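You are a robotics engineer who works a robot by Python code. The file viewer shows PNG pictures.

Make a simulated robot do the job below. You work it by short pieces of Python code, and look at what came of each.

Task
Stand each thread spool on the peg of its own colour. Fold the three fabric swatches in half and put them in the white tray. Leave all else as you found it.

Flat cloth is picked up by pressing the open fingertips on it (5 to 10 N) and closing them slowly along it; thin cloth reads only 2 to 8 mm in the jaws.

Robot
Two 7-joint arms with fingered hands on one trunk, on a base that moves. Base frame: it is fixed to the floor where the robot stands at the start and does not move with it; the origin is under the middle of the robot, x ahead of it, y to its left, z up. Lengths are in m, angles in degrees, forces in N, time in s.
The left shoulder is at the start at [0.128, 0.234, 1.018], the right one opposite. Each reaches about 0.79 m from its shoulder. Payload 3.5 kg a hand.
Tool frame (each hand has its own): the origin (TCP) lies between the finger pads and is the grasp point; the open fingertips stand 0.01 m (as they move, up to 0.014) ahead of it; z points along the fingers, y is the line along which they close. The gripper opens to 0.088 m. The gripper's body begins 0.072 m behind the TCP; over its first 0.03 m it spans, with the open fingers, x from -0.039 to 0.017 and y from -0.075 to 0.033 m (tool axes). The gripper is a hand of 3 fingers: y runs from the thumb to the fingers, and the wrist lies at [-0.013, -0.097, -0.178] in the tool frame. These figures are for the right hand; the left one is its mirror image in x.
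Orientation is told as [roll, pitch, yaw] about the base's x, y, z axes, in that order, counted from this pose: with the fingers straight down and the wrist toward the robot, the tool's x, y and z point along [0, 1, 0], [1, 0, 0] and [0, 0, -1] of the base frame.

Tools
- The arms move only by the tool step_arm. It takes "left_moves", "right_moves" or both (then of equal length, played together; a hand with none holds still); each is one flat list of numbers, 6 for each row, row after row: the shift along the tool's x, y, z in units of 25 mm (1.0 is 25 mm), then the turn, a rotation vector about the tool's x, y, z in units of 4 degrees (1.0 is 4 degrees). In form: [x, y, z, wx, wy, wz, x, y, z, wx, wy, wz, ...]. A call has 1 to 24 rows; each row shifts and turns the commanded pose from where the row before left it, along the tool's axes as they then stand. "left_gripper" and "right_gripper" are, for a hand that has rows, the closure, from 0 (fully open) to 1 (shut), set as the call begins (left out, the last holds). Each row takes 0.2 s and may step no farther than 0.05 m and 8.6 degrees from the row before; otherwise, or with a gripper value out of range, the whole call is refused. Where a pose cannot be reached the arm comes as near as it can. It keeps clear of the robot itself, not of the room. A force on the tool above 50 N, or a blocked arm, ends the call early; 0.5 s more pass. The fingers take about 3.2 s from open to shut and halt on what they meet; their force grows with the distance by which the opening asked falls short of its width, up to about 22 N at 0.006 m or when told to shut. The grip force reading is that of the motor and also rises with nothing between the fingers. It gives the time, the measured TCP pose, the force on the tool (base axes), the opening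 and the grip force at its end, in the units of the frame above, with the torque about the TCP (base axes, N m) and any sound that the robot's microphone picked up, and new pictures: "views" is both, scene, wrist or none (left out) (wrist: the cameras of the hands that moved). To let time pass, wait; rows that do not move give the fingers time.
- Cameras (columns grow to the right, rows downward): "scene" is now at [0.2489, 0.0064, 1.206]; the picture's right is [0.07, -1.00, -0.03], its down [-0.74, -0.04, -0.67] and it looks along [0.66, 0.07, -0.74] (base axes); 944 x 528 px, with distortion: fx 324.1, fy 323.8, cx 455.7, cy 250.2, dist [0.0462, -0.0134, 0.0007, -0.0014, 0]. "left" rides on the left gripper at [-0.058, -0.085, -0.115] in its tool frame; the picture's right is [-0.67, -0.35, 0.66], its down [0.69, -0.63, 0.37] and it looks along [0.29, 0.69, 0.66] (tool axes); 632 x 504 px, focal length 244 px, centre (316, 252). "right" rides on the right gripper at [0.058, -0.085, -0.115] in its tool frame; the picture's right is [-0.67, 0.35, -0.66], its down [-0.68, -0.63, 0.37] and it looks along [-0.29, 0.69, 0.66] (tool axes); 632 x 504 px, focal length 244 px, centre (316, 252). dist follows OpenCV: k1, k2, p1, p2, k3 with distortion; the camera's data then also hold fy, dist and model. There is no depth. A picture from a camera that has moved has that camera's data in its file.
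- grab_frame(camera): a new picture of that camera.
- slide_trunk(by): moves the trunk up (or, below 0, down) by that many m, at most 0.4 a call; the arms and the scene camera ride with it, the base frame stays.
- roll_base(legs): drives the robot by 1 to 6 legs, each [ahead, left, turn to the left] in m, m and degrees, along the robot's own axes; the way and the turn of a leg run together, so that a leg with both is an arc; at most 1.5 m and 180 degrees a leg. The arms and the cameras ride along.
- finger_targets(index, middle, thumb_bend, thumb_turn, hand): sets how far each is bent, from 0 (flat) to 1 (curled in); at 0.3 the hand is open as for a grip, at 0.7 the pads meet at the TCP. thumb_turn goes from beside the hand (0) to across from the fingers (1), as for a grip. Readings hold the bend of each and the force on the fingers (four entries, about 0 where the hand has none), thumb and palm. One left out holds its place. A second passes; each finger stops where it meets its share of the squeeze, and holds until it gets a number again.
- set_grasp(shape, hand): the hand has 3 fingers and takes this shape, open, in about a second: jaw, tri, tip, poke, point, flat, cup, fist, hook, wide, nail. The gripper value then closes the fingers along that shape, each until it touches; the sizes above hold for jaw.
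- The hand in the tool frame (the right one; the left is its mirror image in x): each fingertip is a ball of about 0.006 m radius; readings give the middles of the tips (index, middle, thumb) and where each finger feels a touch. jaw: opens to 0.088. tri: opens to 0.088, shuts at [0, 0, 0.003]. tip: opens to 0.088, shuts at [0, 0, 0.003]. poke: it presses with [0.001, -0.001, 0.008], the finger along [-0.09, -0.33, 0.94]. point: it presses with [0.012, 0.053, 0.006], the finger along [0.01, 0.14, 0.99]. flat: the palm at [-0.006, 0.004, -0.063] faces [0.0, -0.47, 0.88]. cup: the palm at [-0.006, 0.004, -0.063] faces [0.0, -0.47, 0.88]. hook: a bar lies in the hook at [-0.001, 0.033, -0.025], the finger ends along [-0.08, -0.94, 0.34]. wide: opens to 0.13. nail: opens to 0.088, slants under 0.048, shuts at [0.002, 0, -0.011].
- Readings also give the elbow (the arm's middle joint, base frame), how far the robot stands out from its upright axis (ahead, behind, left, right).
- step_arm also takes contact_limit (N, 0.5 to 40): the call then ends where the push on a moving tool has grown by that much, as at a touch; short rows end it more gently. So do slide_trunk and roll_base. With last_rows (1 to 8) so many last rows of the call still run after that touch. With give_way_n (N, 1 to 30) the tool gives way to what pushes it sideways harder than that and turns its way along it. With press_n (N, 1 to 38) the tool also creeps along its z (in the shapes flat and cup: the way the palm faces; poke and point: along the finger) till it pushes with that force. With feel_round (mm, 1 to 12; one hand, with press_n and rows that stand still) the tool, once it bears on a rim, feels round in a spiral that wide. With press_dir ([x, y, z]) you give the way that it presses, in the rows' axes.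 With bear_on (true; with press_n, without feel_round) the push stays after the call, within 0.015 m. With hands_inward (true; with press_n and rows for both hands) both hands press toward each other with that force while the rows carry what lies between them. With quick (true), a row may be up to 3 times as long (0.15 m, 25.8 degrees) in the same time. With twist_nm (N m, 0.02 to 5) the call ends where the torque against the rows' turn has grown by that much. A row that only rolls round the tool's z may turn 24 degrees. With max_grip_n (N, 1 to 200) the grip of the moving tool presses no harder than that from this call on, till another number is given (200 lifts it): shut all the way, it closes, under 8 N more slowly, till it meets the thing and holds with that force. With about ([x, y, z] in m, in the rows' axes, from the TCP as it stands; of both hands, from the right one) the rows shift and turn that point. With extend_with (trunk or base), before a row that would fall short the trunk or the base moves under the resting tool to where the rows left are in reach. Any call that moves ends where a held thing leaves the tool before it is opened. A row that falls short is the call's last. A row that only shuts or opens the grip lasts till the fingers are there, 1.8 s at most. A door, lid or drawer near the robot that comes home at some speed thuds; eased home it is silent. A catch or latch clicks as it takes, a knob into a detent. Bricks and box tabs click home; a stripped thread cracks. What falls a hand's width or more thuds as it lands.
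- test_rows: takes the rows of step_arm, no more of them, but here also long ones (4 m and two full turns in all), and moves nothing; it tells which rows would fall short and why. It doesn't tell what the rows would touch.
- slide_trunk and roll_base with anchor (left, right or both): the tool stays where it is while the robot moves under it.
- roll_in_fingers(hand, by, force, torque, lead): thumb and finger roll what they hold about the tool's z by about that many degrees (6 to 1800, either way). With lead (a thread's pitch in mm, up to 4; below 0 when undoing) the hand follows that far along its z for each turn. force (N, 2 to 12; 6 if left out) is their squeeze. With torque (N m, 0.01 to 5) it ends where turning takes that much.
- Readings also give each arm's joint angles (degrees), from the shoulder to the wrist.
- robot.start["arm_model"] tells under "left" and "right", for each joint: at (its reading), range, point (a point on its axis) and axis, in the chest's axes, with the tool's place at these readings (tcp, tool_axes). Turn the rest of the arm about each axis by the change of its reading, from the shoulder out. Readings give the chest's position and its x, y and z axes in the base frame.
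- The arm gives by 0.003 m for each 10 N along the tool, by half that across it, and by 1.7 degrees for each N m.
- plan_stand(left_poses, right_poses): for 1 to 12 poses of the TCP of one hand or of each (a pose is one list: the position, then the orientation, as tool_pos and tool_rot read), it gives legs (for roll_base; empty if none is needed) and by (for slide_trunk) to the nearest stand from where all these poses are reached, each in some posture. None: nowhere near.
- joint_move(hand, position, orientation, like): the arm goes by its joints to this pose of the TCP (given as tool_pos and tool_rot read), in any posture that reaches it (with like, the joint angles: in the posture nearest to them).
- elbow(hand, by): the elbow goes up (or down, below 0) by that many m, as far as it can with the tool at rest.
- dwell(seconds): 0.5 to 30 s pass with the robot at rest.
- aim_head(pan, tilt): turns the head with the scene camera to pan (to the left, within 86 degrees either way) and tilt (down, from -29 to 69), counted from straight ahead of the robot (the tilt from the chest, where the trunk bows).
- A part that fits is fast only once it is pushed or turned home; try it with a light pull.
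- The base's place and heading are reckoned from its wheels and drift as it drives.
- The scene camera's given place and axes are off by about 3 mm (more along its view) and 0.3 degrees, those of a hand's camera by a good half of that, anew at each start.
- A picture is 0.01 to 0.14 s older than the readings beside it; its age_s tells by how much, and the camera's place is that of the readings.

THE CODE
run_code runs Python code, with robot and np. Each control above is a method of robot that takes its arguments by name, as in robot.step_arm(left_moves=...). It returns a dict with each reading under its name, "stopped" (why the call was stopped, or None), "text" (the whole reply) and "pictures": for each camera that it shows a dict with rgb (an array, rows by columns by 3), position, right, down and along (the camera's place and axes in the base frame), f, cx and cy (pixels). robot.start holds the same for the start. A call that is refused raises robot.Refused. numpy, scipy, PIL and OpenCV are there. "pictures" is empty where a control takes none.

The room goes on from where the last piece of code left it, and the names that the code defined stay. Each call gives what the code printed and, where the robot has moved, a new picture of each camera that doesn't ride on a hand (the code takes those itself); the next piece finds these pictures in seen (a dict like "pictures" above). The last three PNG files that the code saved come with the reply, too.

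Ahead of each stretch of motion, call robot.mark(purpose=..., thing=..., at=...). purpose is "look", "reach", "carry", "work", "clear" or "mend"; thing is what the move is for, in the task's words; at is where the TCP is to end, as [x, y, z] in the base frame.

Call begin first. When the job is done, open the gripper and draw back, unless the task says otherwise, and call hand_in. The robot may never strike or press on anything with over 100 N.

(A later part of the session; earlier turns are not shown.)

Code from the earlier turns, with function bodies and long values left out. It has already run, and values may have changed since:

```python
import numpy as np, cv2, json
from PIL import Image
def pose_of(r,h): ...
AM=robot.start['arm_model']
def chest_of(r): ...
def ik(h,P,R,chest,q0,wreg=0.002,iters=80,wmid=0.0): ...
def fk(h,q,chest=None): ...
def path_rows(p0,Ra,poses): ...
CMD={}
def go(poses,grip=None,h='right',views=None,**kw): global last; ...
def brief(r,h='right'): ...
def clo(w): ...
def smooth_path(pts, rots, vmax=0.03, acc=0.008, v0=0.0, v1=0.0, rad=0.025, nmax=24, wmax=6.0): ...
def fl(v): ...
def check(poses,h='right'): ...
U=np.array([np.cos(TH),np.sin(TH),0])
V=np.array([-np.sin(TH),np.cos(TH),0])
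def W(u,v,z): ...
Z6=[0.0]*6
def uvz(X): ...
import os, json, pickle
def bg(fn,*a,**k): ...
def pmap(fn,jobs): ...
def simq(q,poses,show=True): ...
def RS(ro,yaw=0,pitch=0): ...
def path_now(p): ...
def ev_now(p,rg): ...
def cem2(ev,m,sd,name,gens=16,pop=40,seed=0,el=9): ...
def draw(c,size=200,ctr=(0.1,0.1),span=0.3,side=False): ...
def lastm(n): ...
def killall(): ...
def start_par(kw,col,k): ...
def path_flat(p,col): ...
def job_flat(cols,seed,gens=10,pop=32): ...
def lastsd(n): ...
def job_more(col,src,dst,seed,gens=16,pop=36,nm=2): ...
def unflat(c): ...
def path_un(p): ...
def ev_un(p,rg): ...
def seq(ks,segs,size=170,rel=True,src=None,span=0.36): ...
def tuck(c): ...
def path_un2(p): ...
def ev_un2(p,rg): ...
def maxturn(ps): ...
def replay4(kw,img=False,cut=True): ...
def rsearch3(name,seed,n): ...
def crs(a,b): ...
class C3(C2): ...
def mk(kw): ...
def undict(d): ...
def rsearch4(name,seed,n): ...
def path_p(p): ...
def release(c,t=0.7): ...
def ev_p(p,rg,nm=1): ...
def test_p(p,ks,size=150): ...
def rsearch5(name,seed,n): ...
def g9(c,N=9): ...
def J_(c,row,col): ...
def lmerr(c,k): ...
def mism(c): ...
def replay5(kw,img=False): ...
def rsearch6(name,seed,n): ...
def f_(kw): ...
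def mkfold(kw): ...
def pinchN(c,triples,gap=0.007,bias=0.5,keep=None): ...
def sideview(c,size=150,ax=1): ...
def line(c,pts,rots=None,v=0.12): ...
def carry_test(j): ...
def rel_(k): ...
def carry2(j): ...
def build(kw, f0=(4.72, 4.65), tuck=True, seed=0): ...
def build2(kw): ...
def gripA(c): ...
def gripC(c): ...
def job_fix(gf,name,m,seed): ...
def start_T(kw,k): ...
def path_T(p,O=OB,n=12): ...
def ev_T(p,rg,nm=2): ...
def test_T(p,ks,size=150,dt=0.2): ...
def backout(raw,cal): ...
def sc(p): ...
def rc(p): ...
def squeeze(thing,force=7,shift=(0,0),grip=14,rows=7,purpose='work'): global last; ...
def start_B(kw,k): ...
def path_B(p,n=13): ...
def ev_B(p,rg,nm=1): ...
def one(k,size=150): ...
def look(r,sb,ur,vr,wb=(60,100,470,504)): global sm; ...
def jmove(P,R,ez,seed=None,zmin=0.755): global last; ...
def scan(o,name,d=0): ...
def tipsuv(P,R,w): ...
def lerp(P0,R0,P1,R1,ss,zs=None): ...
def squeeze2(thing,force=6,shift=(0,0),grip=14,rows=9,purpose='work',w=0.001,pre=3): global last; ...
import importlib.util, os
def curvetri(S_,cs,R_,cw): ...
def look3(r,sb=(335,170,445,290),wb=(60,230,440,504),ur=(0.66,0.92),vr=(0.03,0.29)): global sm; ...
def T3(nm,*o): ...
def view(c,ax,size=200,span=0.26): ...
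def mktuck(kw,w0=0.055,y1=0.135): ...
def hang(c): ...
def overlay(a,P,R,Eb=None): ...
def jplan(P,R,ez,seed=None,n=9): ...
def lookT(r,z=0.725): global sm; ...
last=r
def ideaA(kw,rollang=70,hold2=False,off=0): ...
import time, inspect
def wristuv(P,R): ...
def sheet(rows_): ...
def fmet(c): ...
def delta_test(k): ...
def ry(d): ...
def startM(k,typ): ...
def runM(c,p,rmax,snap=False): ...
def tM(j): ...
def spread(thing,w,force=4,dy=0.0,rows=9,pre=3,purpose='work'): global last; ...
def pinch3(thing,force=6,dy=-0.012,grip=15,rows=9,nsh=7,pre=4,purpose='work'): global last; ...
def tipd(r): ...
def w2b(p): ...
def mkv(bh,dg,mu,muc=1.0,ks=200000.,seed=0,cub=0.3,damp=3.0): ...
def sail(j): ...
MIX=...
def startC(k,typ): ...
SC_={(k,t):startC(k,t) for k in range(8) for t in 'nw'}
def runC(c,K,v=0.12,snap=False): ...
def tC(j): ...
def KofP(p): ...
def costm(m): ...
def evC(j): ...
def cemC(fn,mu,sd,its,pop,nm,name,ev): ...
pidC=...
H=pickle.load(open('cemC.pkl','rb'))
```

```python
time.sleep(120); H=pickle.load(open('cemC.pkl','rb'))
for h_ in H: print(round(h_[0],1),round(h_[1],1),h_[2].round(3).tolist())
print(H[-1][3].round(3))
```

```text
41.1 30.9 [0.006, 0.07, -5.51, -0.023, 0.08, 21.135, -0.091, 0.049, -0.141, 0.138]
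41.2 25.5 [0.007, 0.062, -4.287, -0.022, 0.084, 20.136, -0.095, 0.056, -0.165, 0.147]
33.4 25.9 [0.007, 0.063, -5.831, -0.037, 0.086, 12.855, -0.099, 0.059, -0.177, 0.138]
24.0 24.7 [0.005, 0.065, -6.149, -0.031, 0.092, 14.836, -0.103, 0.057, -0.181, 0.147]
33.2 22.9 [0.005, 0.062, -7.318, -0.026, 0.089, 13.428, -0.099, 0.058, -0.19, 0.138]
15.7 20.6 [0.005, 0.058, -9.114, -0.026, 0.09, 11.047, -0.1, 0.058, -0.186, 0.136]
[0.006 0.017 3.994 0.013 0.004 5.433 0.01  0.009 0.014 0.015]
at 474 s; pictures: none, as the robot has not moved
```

```python
time.sleep(30)
try: os.waitpid(pidC,0)
except Exception as e: print(e)
H=pickle.load(open('cemC.pkl','rb')); pC=H[-1][2]; print(len(H),H[-1][:2],pC.round(3).tolist())
def tC2(j):
    k,var=j; p=pC.copy()
    if var==1: p[4]=0.105; p[7]=0.075; p[8]=-0.2
    return runC(SC_[k,'n'],KofP(p),v=p[9],snap=True)
jobs=[(k,t) for t in (0,1) for k in range(8)]; out=pmap(tC2,jobs)
for j,o in zip(jobs,out): print(j,MIX[j[0]]['bh'],o[0])
Image.fromarray(sheet([out[i][1]+out[i+8][1] for i in range(8)])).save('a.png')
```

```text
7 (np.float64(30.693749999999998), np.float64(21.657291666666666)) [0.006, 0.055, -8.424, -0.025, 0.088, 7.119, -0.102, 0.058, -0.183, 0.138]
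(0, 0) 0.008 [ 7 11 20 43 36]
(1, 0) 0.022 [ 9 13 16 49 22]
(2, 0) 0.012 [12 34 44 40 26]
(3, 0) 0.016 [ 3  3  5 49 11]
(4, 0) 0.02 [17 45 10 48 25]
(5, 0) 0.01 [ 9  5 21 46 27]
(6, 0) 0.024 [15 32 16 49 24]
(7, 0) 0.014 [14 14 25 42 26]
(0, 1) 0.008 [14 36 11 33 35]
(1, 1) 0.022 [16 25 27 49 25]
(2, 1) 0.012 [ 3  5  6 46 26]
(3, 1) 0.016 [ 9 11 22 47 29]
(4, 1) 0.02 [29 63 27 44 32]
(5, 1) 0.01 [13  6 29 38 38]
(6, 1) 0.024 [21 41 26 49 25]
(7, 1) 0.014 [11  2 29 45 36]
at 474 s; pictures: a.png
```

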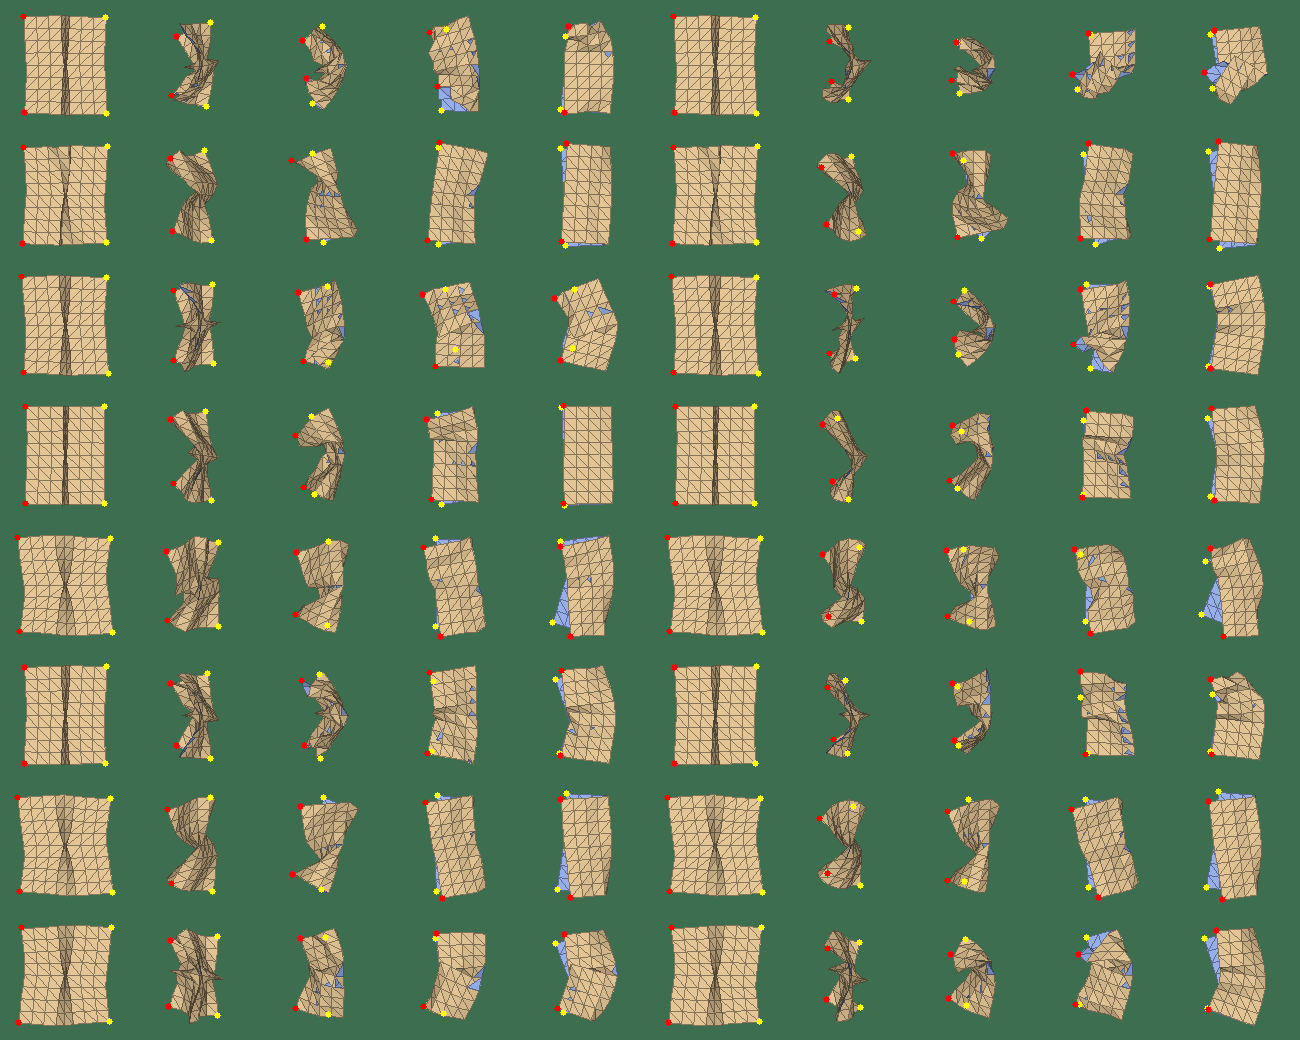

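```python
P0,R0=CMD['right']
Pl=W(0.872,0.258,0.738); Rl=RS(4,8,0)
poses=smooth_path([P0,W(0.872,0.214,0.792),W(0.870,0.248,0.770),Pl],[(0,R0),(0.95,Rl),(1,Rl)],vmax=0.014,acc=0.003,rad=0.025)
mg,er,E,Q,t=check(poses); print(len(poses),round(mg,1),er,uvz(E[-1]).round(3),Q[-1].round(0),t,E[:,2].min(),E[:,2].max())
if mg>8 and 'every row' in t:
    robot.mark(purpose='mend',thing='lay the blue swatch flat again',at=fl(Pl))
    r=go(poses,views='both'); brief(r); tipd(r)
    look3(r,sb=(315,180,435,290),wb=(140,200,520,504),ur=(0.70,0.94),vr=(0.04,0.30))
```

```text
13 35.1 1.6646294883490875e-07 [0.574 0.036 0.943] [ 75.  54. -39.  37.  59. -80.  91.] every row is in reach 0.9431404398273583 0.959558599902748
t 477.1 stop None pos [0.8338, 0.3653, 0.7351] [3.7, 0.4, -0.9] err [ 0.7  0.7 -2.9] F [-0.6, 0.6, 0.0] w 0.0 gf 14.7 [0.0, 0.1, 0.1, 0.1, 0.0, 0.0] 
   q [75.2, 53.7, -38.7, 35.4, 58.0, -79.0, 90.3] elb [0.563, 0.11, 0.943] tips [[0.0036, -0.0007, 0.0034], [-0.0114, -0.0011, 0.0023], [-0.0009, -0.0079, 0.0032]]
tip dists [ 8.5 12.5]
at 477 s; pictures: scene, b.png, a.png, c.png
```

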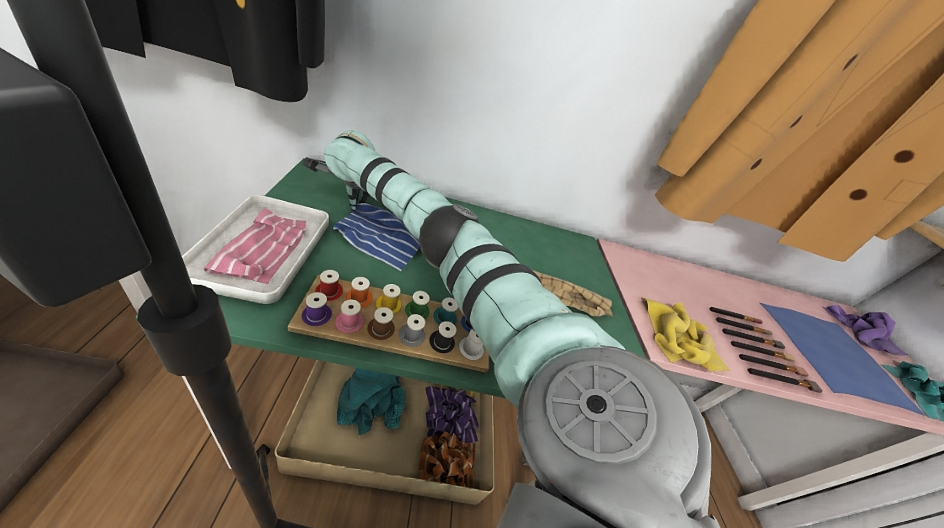

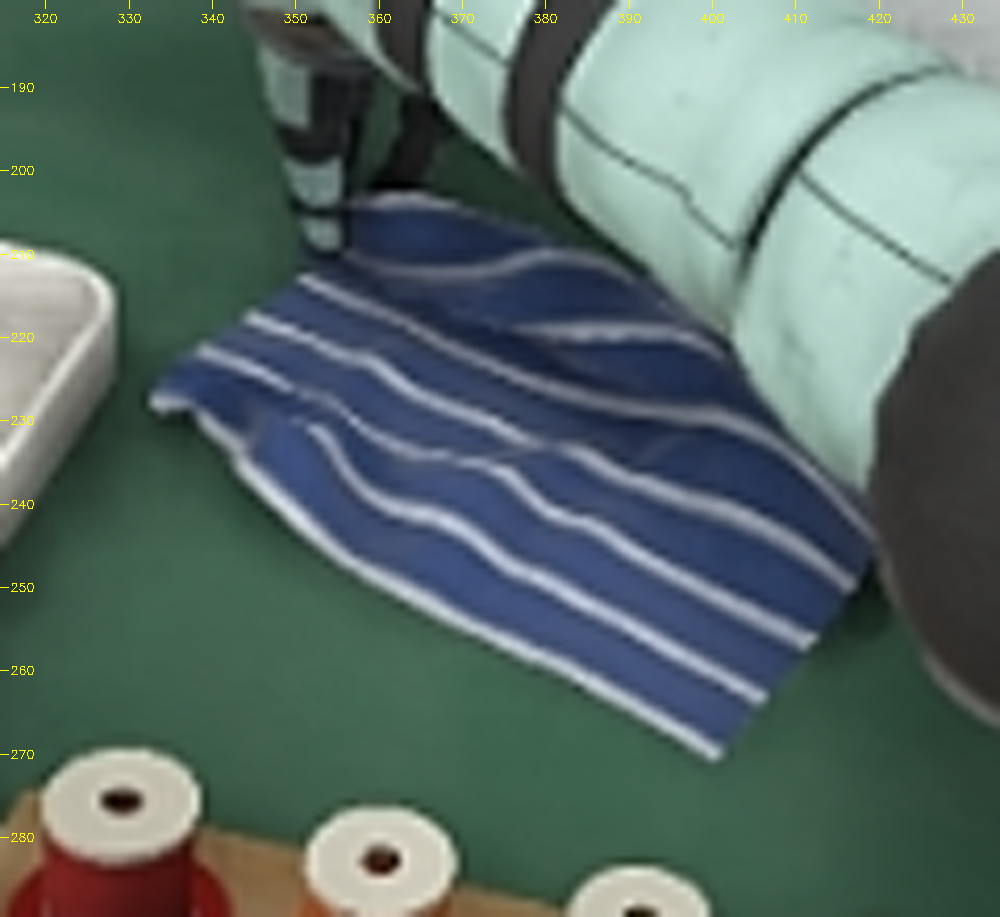

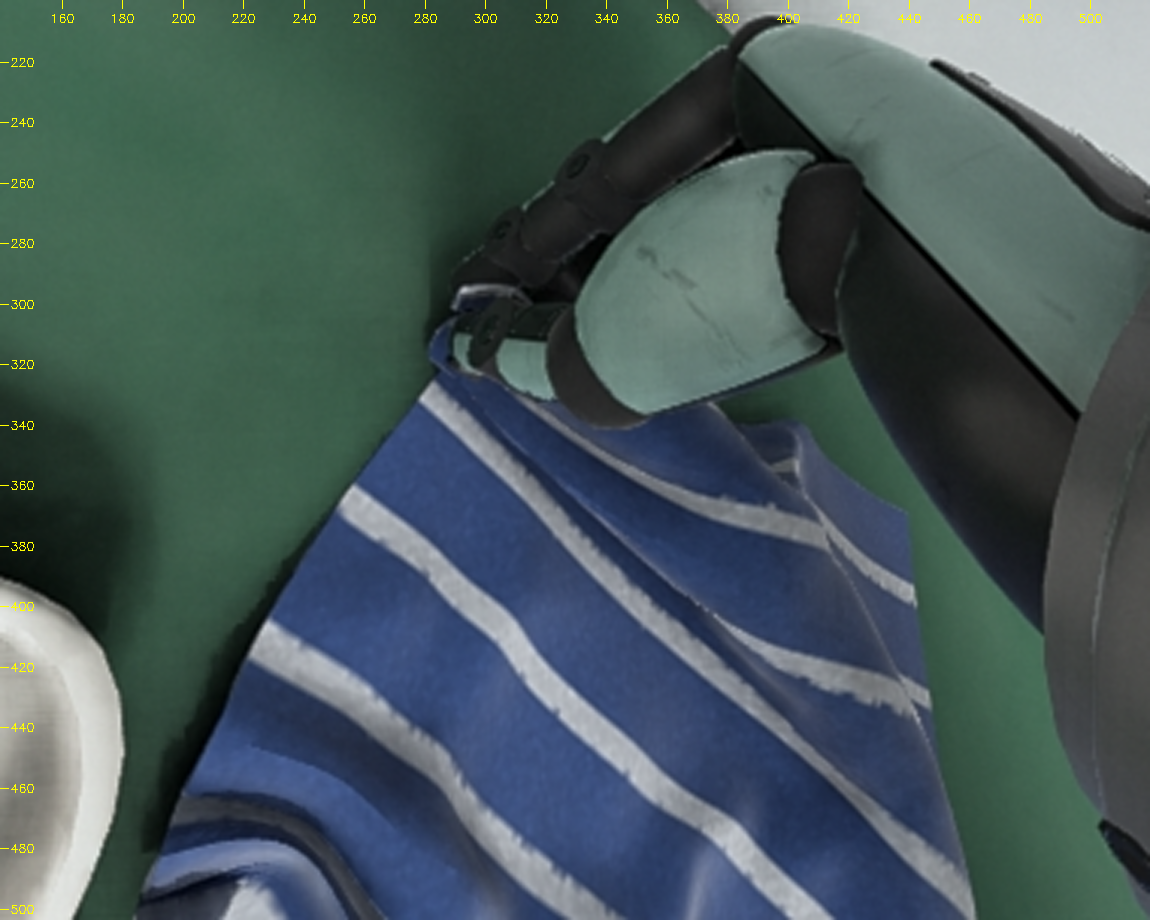

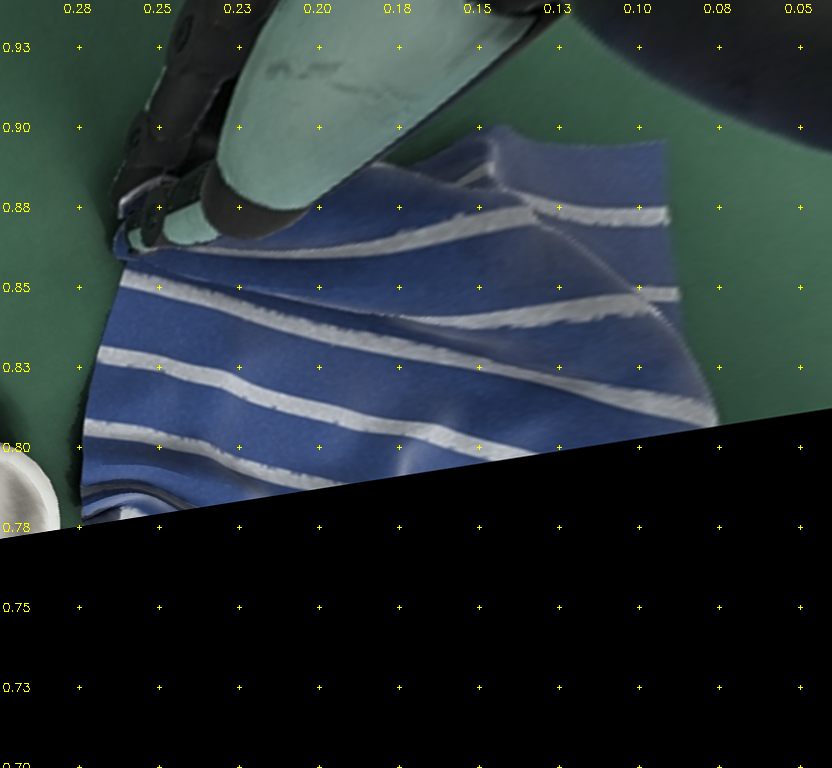

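```python
P0,R0=CMD['right']
Pl=W(0.903,0.246,0.739); Rl=RS(14,10,7)
poses=smooth_path([P0,W(0.885,0.253,0.746),Pl],[(0,R0),(0.8,Rl),(1,Rl)],vmax=0.009,acc=0.003,rad=0.015)
mg,er,E,Q,t=check(poses); print(len(poses),round(mg,1),er,uvz(E[-1]).round(3),Q[-1].round(0),t,E[:,2].min(),E[:,2].max())
if mg>8 and 'every row' in t:
    robot.mark(purpose='mend',thing='draw the blue swatch flat',at=fl(Pl))
    r=go(poses,views='both'); brief(r); tipd(r)
    look3(r,sb=(315,180,435,290),wb=(140,200,520,504),ur=(0.70,0.94),vr=(0.04,0.30))
```

```text
7 36.4 2.034051496630918e-07 [ 0.584 -0.001  0.932] [ 68.  59. -39.  45.  51. -67.  99.] every row is in reach 0.9315458591180434 0.941176513342422
t 479.3 stop None pos [0.8654, 0.3559, 0.7354] [13.5, -6.3, -2.7] err [ 0.1 -0.7 -3.6] F [-1.0, 0.0, -0.7] w 0.0 gf 15.2 [0.0, 0.0, 0.0, 0.0, 0.1, 0.0] 
   q [67.9, 58.9, -38.2, 43.6, 51.1, -66.9, 97.5] elb [0.578, 0.072, 0.931] tips [[0.0036, -0.0007, 0.0034], [-0.0114, -0.0011, 0.0023], [-0.0009, -0.0079, 0.0032]]
tip dists [ 8.5 12.5]
at 479 s; pictures: scene, b.png, a.png, c.png
```

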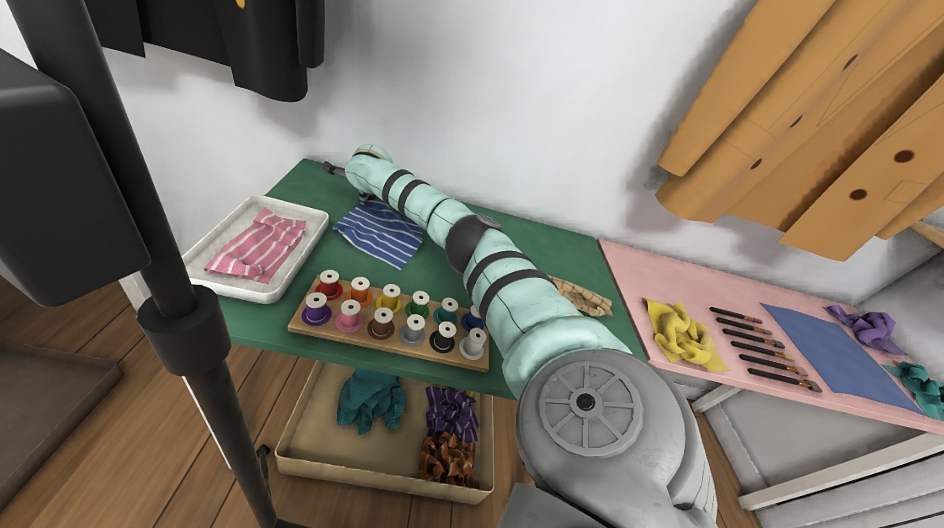

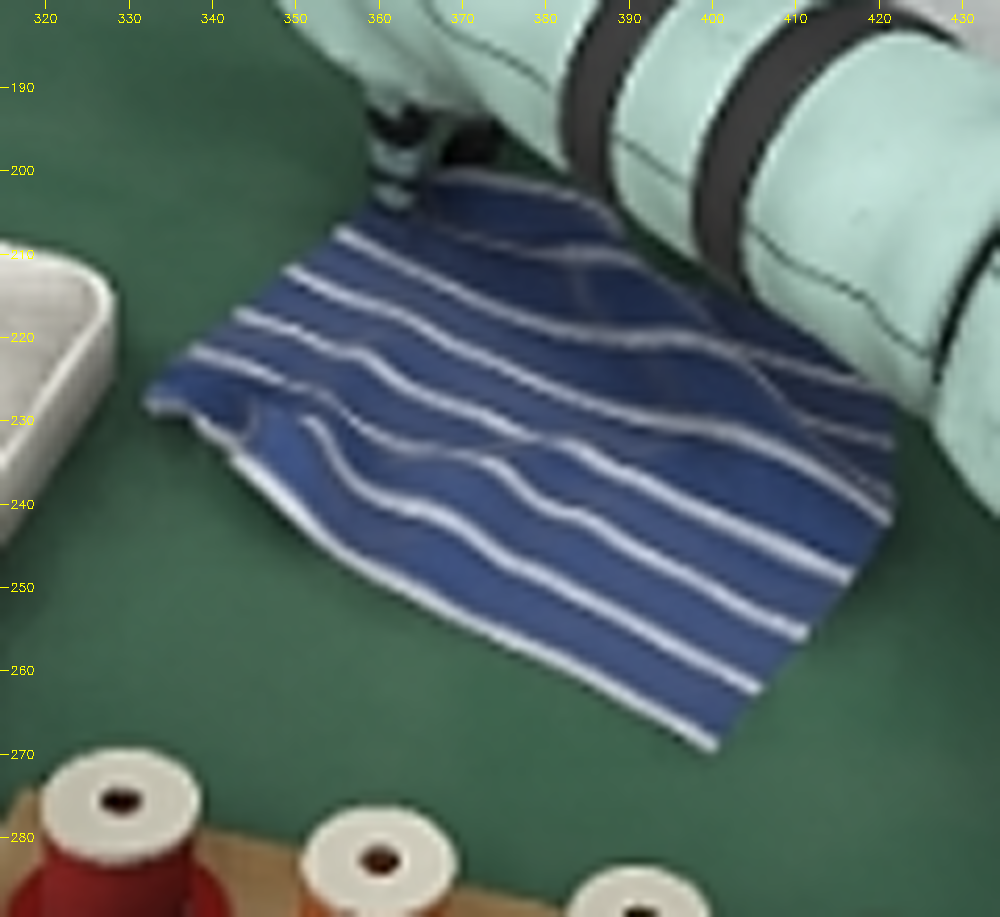

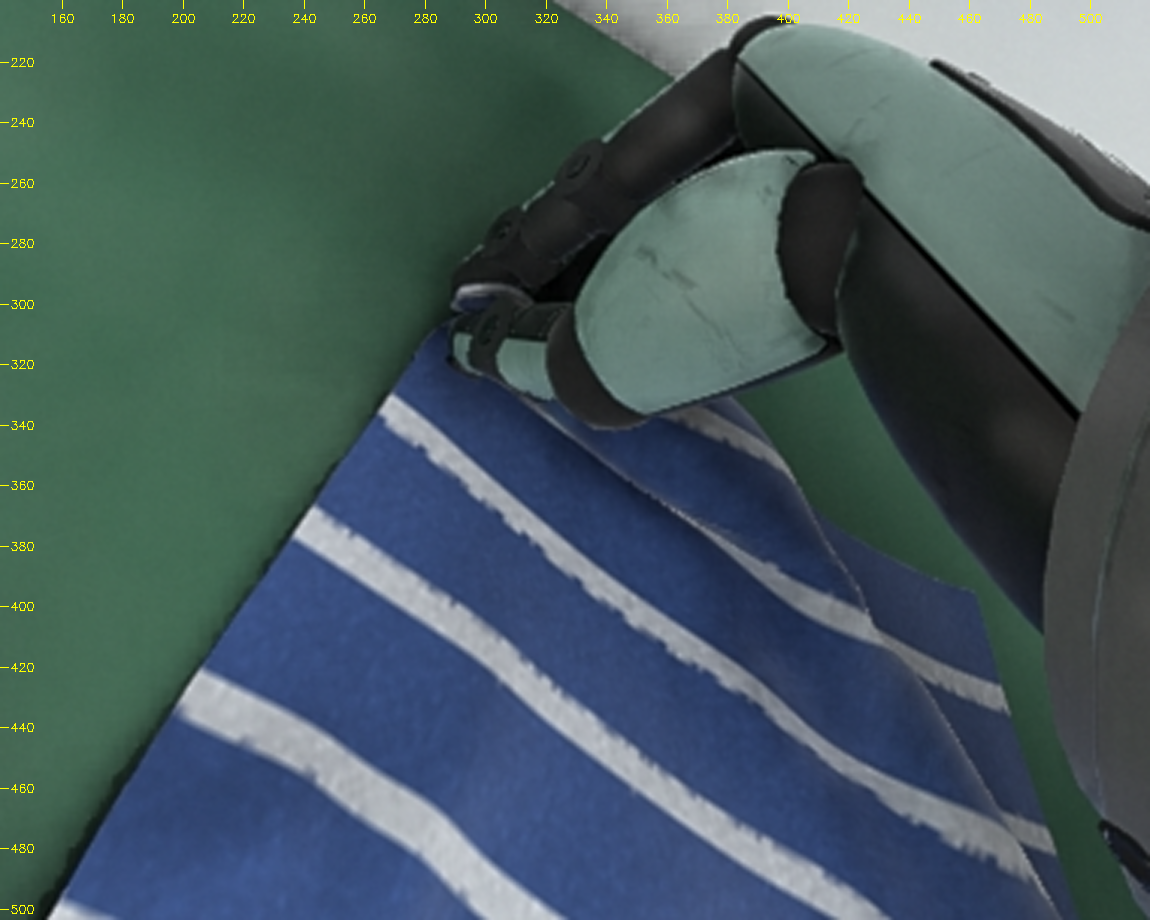

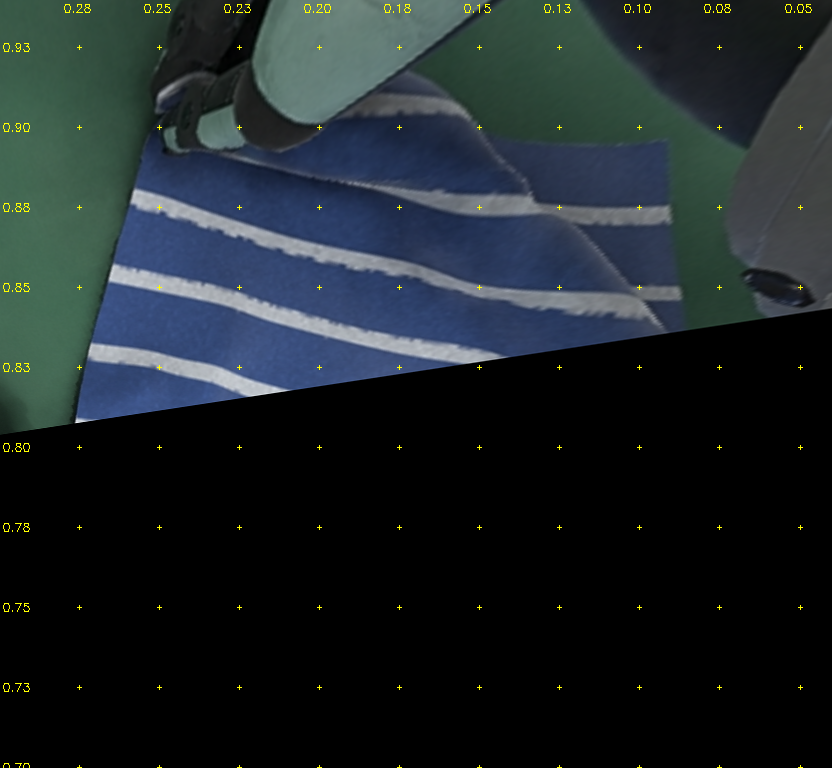

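```python
r=spread('lay down and smooth the far-left corner of the blue swatch',0.036,force=3,dy=0.006,rows=7,pre=3)
P0,R0=CMD['right']
Ph=W(0.865,0.135,0.80); Rh=RS(6,42,0)
poses=smooth_path([P0,P0+[0,0,0.045],W(0.88,0.19,0.803),Ph],[(0,R0),(0.15,R0),(1,Rh)],vmax=0.024,acc=0.006,rad=0.035)
mg,er,E,Q,t=check(poses); print(len(poses),round(mg,1),er,uvz(E[-1]).round(3),Q[-1].round(0),t,E[:,2].min(),E[:,2].max())
if mg>8 and 'every row' in t:
    robot.mark(purpose='reach',thing='pleat at the far-right corner of the blue swatch',at=fl(W(0.865,0.125,0.732)))
    r=go(poses,grip=clo(0.05),views='both'); brief(r)
    look3(r,sb=(315,180,435,290),wb=(60,200,460,504),ur=(0.70,0.96),vr=(0.04,0.30))
```

```text
pressed at z 0.7329 [0.3, 0.9, 0.9]
t 482.1 stop None pos [0.8709, 0.3566, 0.7341] [13.6, -6.2, -2.6] err [0.  0.  1.3] F [-0.4, -0.6, 3.3] w 0.0372 gf 0.1 [0.0, 0.1, 0.0, 0.1, 0.0, 0.0] 
   q [69.5, 57.5, -38.4, 39.1, 50.9, -64.4, 94.5] elb [0.574, 0.081, 0.932] tips [[0.0052, 0.0236, 0.0044], [-0.009, 0.0237, 0.0019], [0.0002, -0.0262, 0.0027]]
11 33.9 1.6361815747966734e-07 [ 0.596 -0.053  0.954] [  62.   69.  -27.   62.   75. -120.  138.] every row is in reach 0.9320324986178625 0.9539172328766874
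t 484.8 stop None pos [0.842, 0.2421, 0.8007] [5.3, 0.4, -35.0] err [0.5 0.4 0.7] F [0.4, 0.4, -1.3] w 0.0499 gf 0.0 [0.0, 0.0, 0.0, 0.1, 0.0, 0.0] 
   q [62.7, 68.8, -27.2, 61.0, 75.5, -120.2, 137.9] elb [0.598, 0.023, 0.954] tips [[0.005, 0.0316, 0.004], [-0.0091, 0.0309, 0.0035], [0.0003, -0.0316, 0.0016]]
at 485 s; pictures: scene, b.png, a.png, c.png
```

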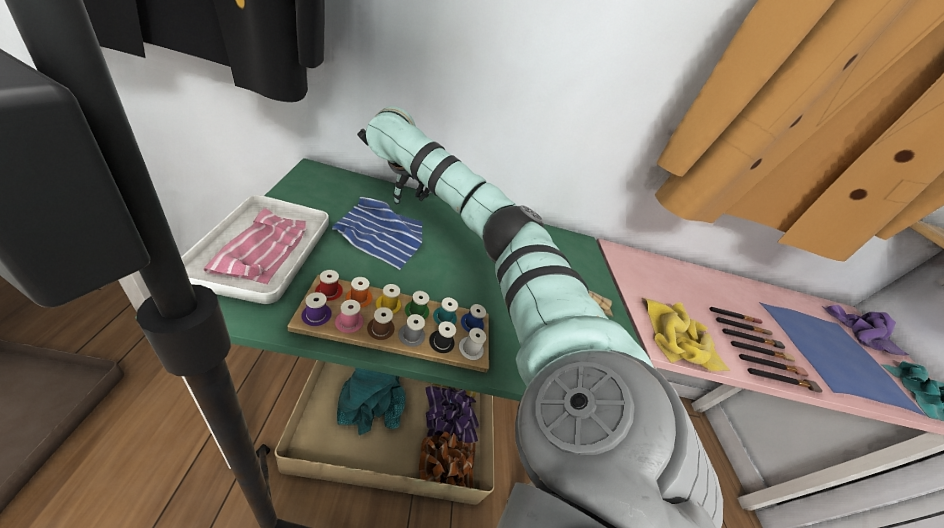

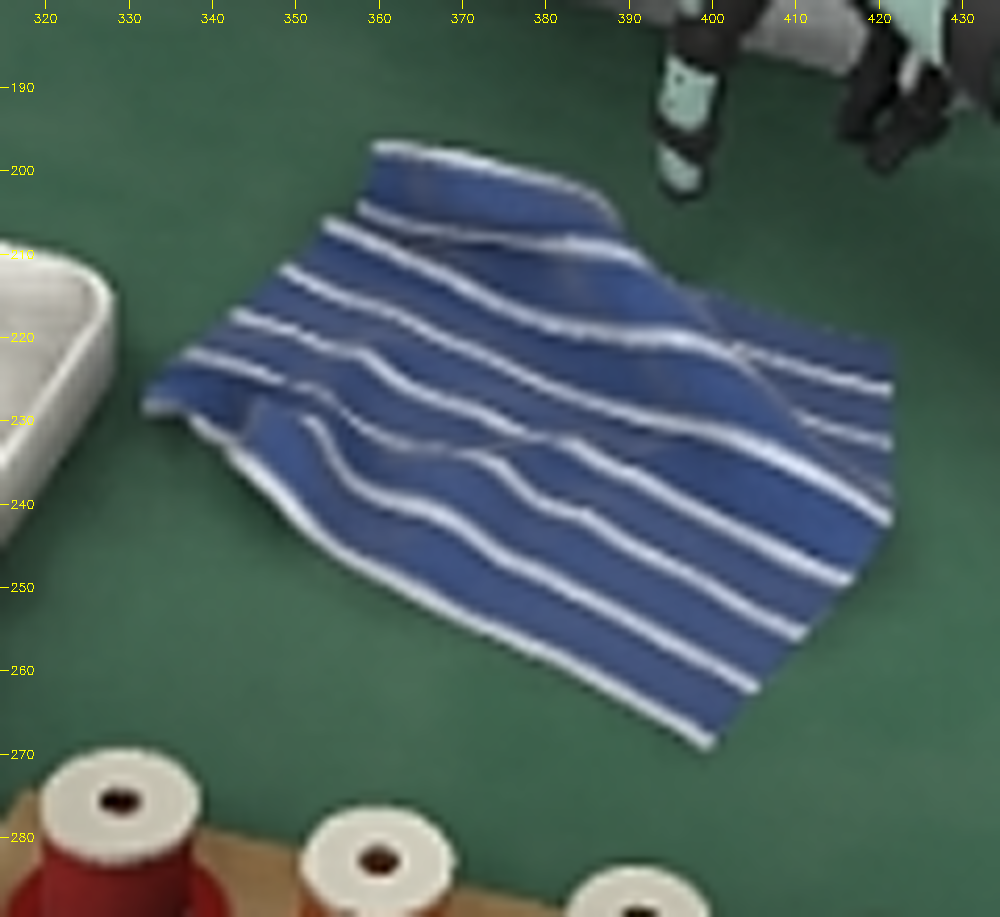

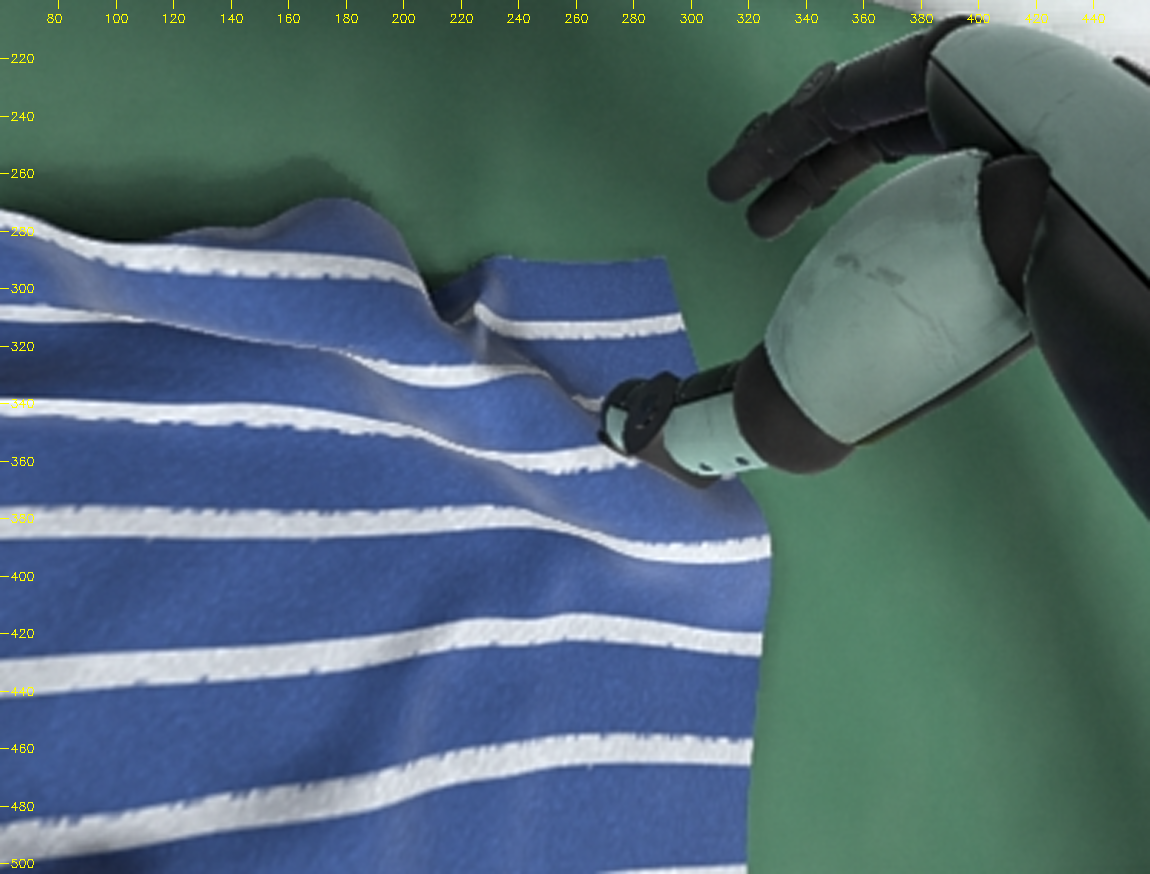

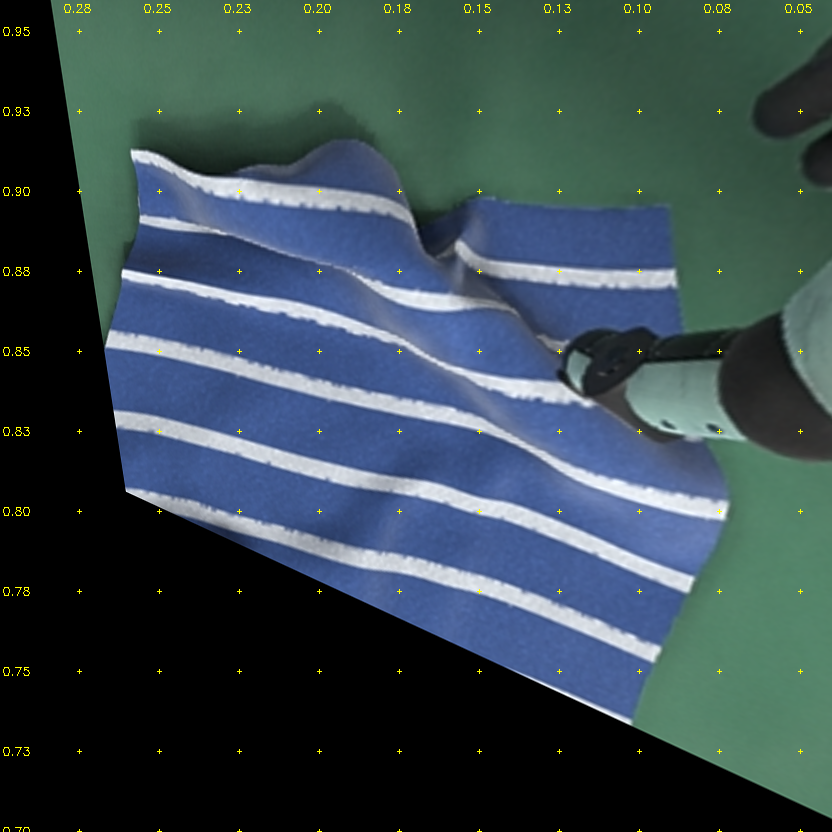

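```python
P0,R0=CMD['right']
P1=W(0.8554,0.1439,0.735); R1=RS(2,42,2); P2=W(0.8548,0.1239,0.735); R2=RS(2,61,2)
print(tipsuv(P1,R1,0.052),tipsuv(P2,R2,0.083))
poses=smooth_path([P0,W(0.856,0.143,0.765),P1],[(0,R0),(0.8,R1),(1,R1)],vmax=0.016,acc=0.005,rad=0.02)
sp=lerp(P1,R1,P2,R2,[1/6,2/6,3/6,4/6,5/6,1,1])
mg,er,E,Q,t=check(poses+sp); print(len(poses),round(mg,1),er,uvz(E[-1]).round(3),Q[-1].round(0),t,E[:,2].min(),E[:,2].max())
def smooth_op(thing,P1,R1,sp,w,force=4,pre=3,purpose='work'):
    global last
    robot.mark(purpose=purpose,thing=thing,at=fl(sp[-1][0]))
    r=robot.step_arm(right_moves=Z6*pre,press_n=force); last=r
    if r['right_contact_force'][2]<force*0.55: r=robot.step_arm(right_moves=Z6*2,press_n=force); last=r
    print('pressed',r['right_tool_pos'][2],r['right_contact_force'])
    r=robot.step_arm(right_moves=path_rows(P1,R1,sp),press_n=force,right_gripper=clo(w),views='both'); last=r
    CMD['right']=(pose_of(r,'right')[0]-[0,0,0.003*force/7],sp[-1][1]); brief(r); return r
if mg>8 and 'every row' in t:
    robot.mark(purpose='reach',thing='pleat at the far-right corner of the blue swatch',at=fl(P1))
    r=go(poses,grip=clo(0.052),contact_limit=None) if False else go(poses,grip=clo(0.052))
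    r=smooth_op('smooth the blue swatch flat',P1,R1,sp,0.083,purpose='mend')
    look3(r,sb=(315,180,445,290),wb=(60,160,460,504),ur=(0.70,0.96),vr=(0.03,0.29))
```

```text
[array([0.8823, 0.1266, 0.7333]), array([0.8733, 0.1158, 0.7328]), array([0.8317, 0.1653, 0.7319])] [array([0.8821, 0.0852, 0.7338]), array([0.8701, 0.078 , 0.7333]), array([0.8319, 0.1654, 0.7313])]
8 19.3 2.903173797905069e-07 [0.582 0.    0.93 ] [  67.   58.  -31.   43.   72. -126.  153.] every row is in reach 0.9264853091578577 0.9521257326271684
pressed 0.7309 [0.7, 0.1, 4.0]
t 490.4 stop None pos [0.8324, 0.2306, 0.7292] [1.3, -1.5, -53.9] err [0.  0.  1.7] F [-1.7, 2.9, 5.6] w 0.0782 gf 0.0 [0.1, 0.0, 0.0, 0.1, 0.0, 0.0] 
   q [67.9, 56.9, -29.6, 39.9, 69.6, -123.5, 150.1] elb [0.574, 0.078, 0.929] tips [[0.0058, 0.0465, 0.0025], [-0.0086, 0.0479, 0.0031], [-0.001, -0.0504, 0.0011]]
at 490 s; pictures: scene, b.png, a.png, c.png
```

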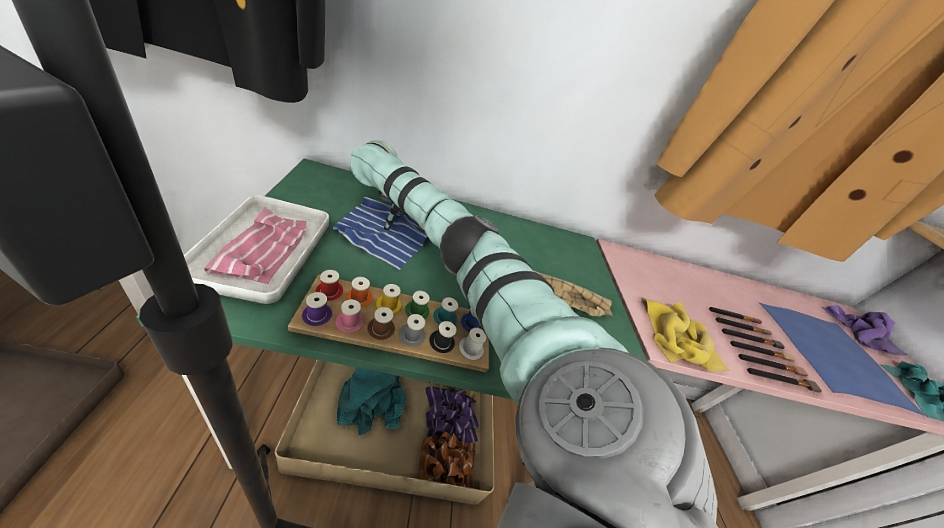

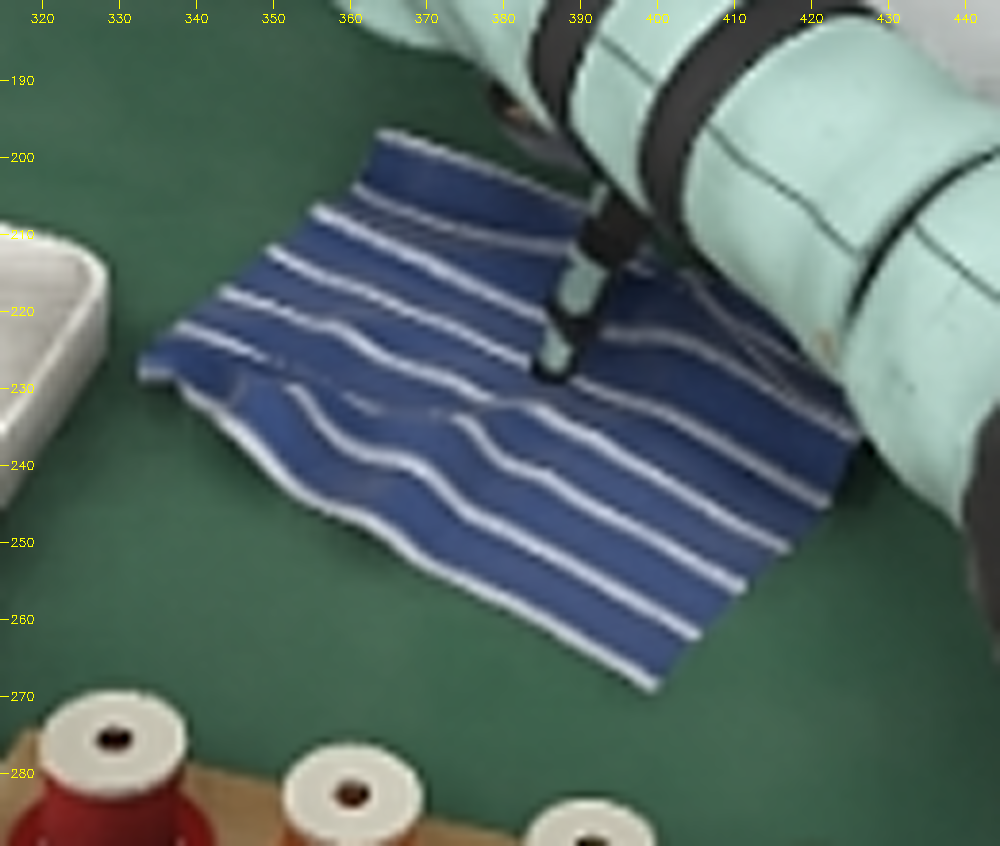

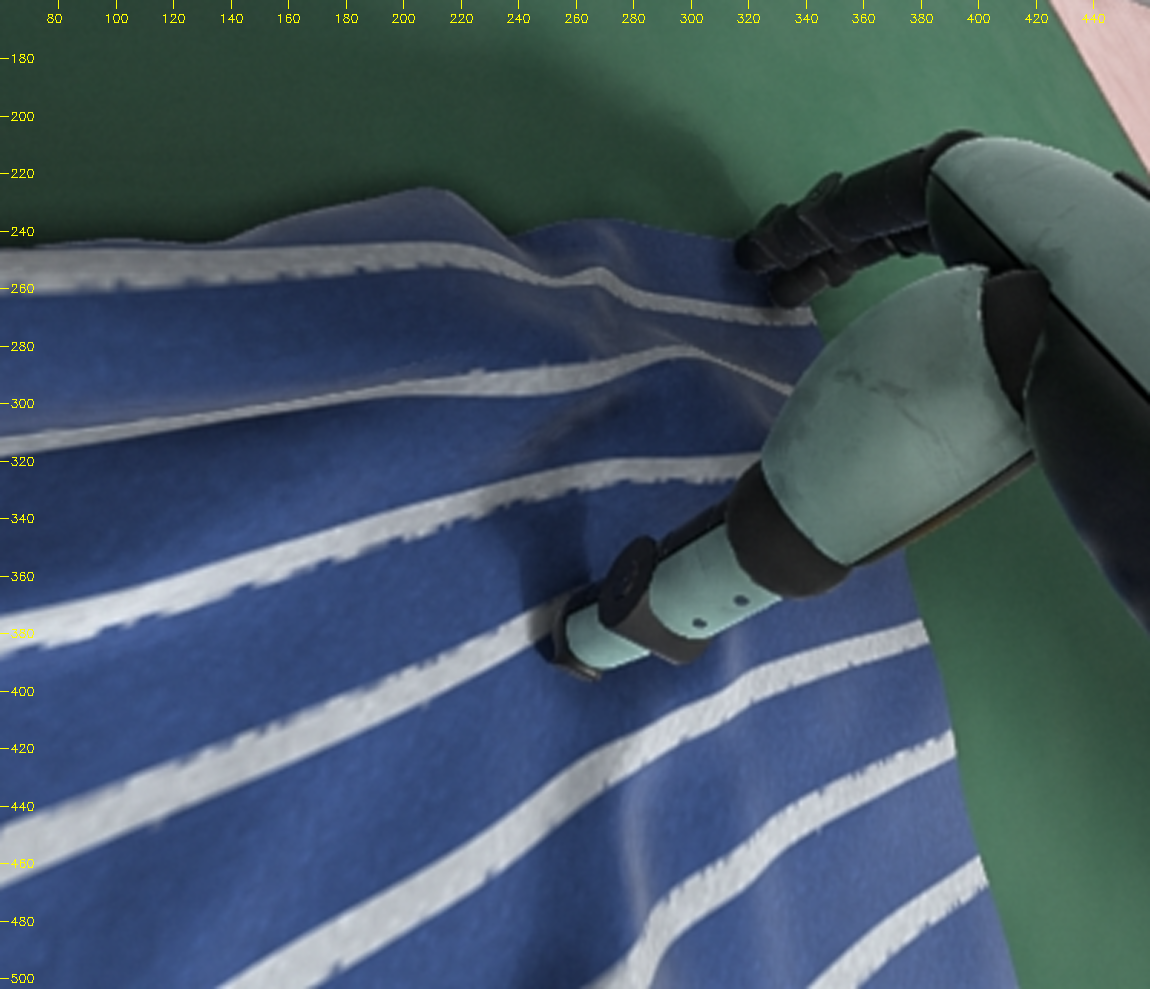

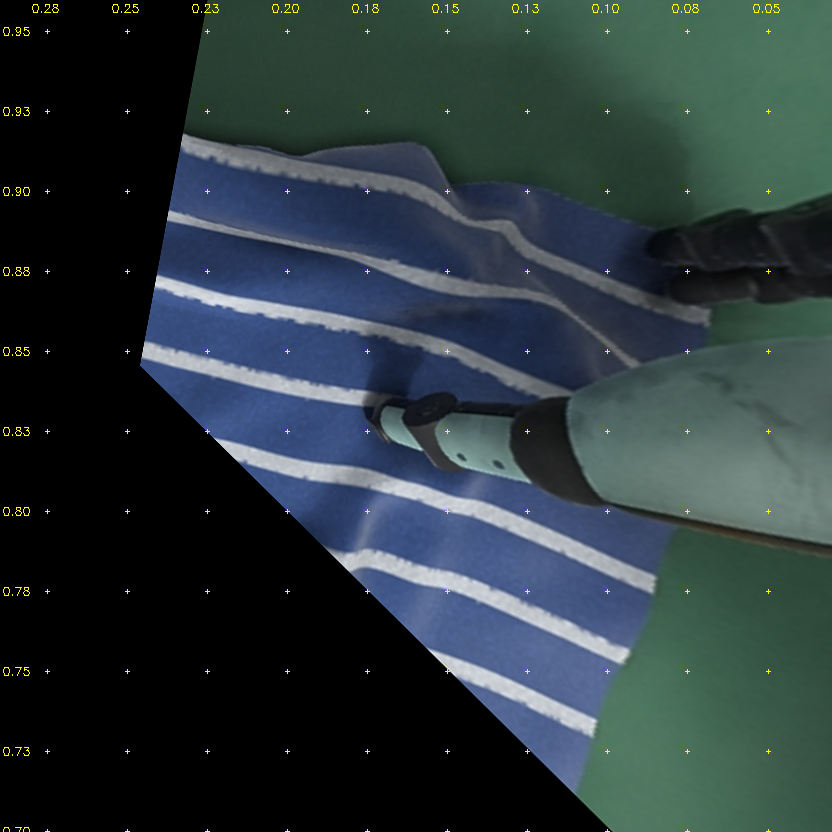

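```python
P0,R0=CMD['right']
Ph=W(0.830,0.170,0.790); Rh=RS(0,-73,0)
poses=smooth_path([P0,P0+[0,0,0.04],W(0.84,0.15,0.80),Ph],[(0,R0),(0.15,R0),(0.55,RS(0,-5,0)),(1,Rh)],vmax=0.012,acc=0.005,rad=0.02,wmax=8.0)
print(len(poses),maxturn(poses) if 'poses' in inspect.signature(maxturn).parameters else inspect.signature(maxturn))
mg,er,E,Q,t=check(poses); print(len(poses),round(mg,1),er,uvz(E[-1]).round(3),t,E[:,2].min(),E[:,2].max()); print(Q[::3].round(0))
Pc=W(0.830,0.170,0.730); dirv=-(np.sin(np.radians(12))*U+np.cos(np.radians(12))*V)
fold=[(Pc,Rh)]+[(Pc+dirv*d+[0,0,z-0.0104],RS(0,yw,pi)) for d,z,yw,pi in ((-0.006,0.055,-73,-6),(0.025,0.088,-74,7),(0.102,0.058,-78,32),(0.183,0.02,-80,35))]
sq=simq if False else None
ch=chest_of(last); q=Q[-1].copy(); Pk,_,_,_=fk('right',np.array(last['right_joint angles']),ch); dP=Pk-np.array(last['right_tool_pos'])
prev=(Ph,Rh)
for Pn,Rn in fold:
    for Pp,Rp in lerp(prev[0],prev[1],Pn,Rn,np.linspace(0.2,1,5)): q,err,mg_,pts=ik('right',Pp+dP,Rp,ch,q,iters=10)
    prev=(Pn,Rn); print(uvz(Pn).round(3),q.round(0),round(mg_,1),'elbow',uvz(pts[3]).round(3),'wrist',wristuv(Pn,Rn))
print(np.array(AM['right']['range']).tolist())
```

```text
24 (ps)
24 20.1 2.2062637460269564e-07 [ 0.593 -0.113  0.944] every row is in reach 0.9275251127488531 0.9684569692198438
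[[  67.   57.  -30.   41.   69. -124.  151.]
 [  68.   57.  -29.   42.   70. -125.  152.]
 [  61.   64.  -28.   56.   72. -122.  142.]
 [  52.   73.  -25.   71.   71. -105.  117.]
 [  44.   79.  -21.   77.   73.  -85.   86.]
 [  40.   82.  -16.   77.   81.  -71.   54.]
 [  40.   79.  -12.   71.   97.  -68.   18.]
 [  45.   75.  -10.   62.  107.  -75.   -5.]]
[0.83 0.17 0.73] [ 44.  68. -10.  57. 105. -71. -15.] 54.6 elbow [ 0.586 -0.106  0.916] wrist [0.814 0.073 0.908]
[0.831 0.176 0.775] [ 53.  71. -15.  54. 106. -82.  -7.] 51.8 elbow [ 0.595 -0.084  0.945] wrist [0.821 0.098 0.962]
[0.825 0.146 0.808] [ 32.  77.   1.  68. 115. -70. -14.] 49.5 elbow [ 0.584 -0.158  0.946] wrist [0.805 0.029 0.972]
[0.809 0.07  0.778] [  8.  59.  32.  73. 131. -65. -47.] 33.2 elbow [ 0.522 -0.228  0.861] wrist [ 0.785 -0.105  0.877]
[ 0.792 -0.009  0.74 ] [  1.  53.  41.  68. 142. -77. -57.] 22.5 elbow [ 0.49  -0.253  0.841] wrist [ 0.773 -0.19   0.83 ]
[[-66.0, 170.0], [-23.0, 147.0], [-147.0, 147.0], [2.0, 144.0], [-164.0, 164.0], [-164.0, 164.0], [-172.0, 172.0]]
at 490 s; pictures: scene
```

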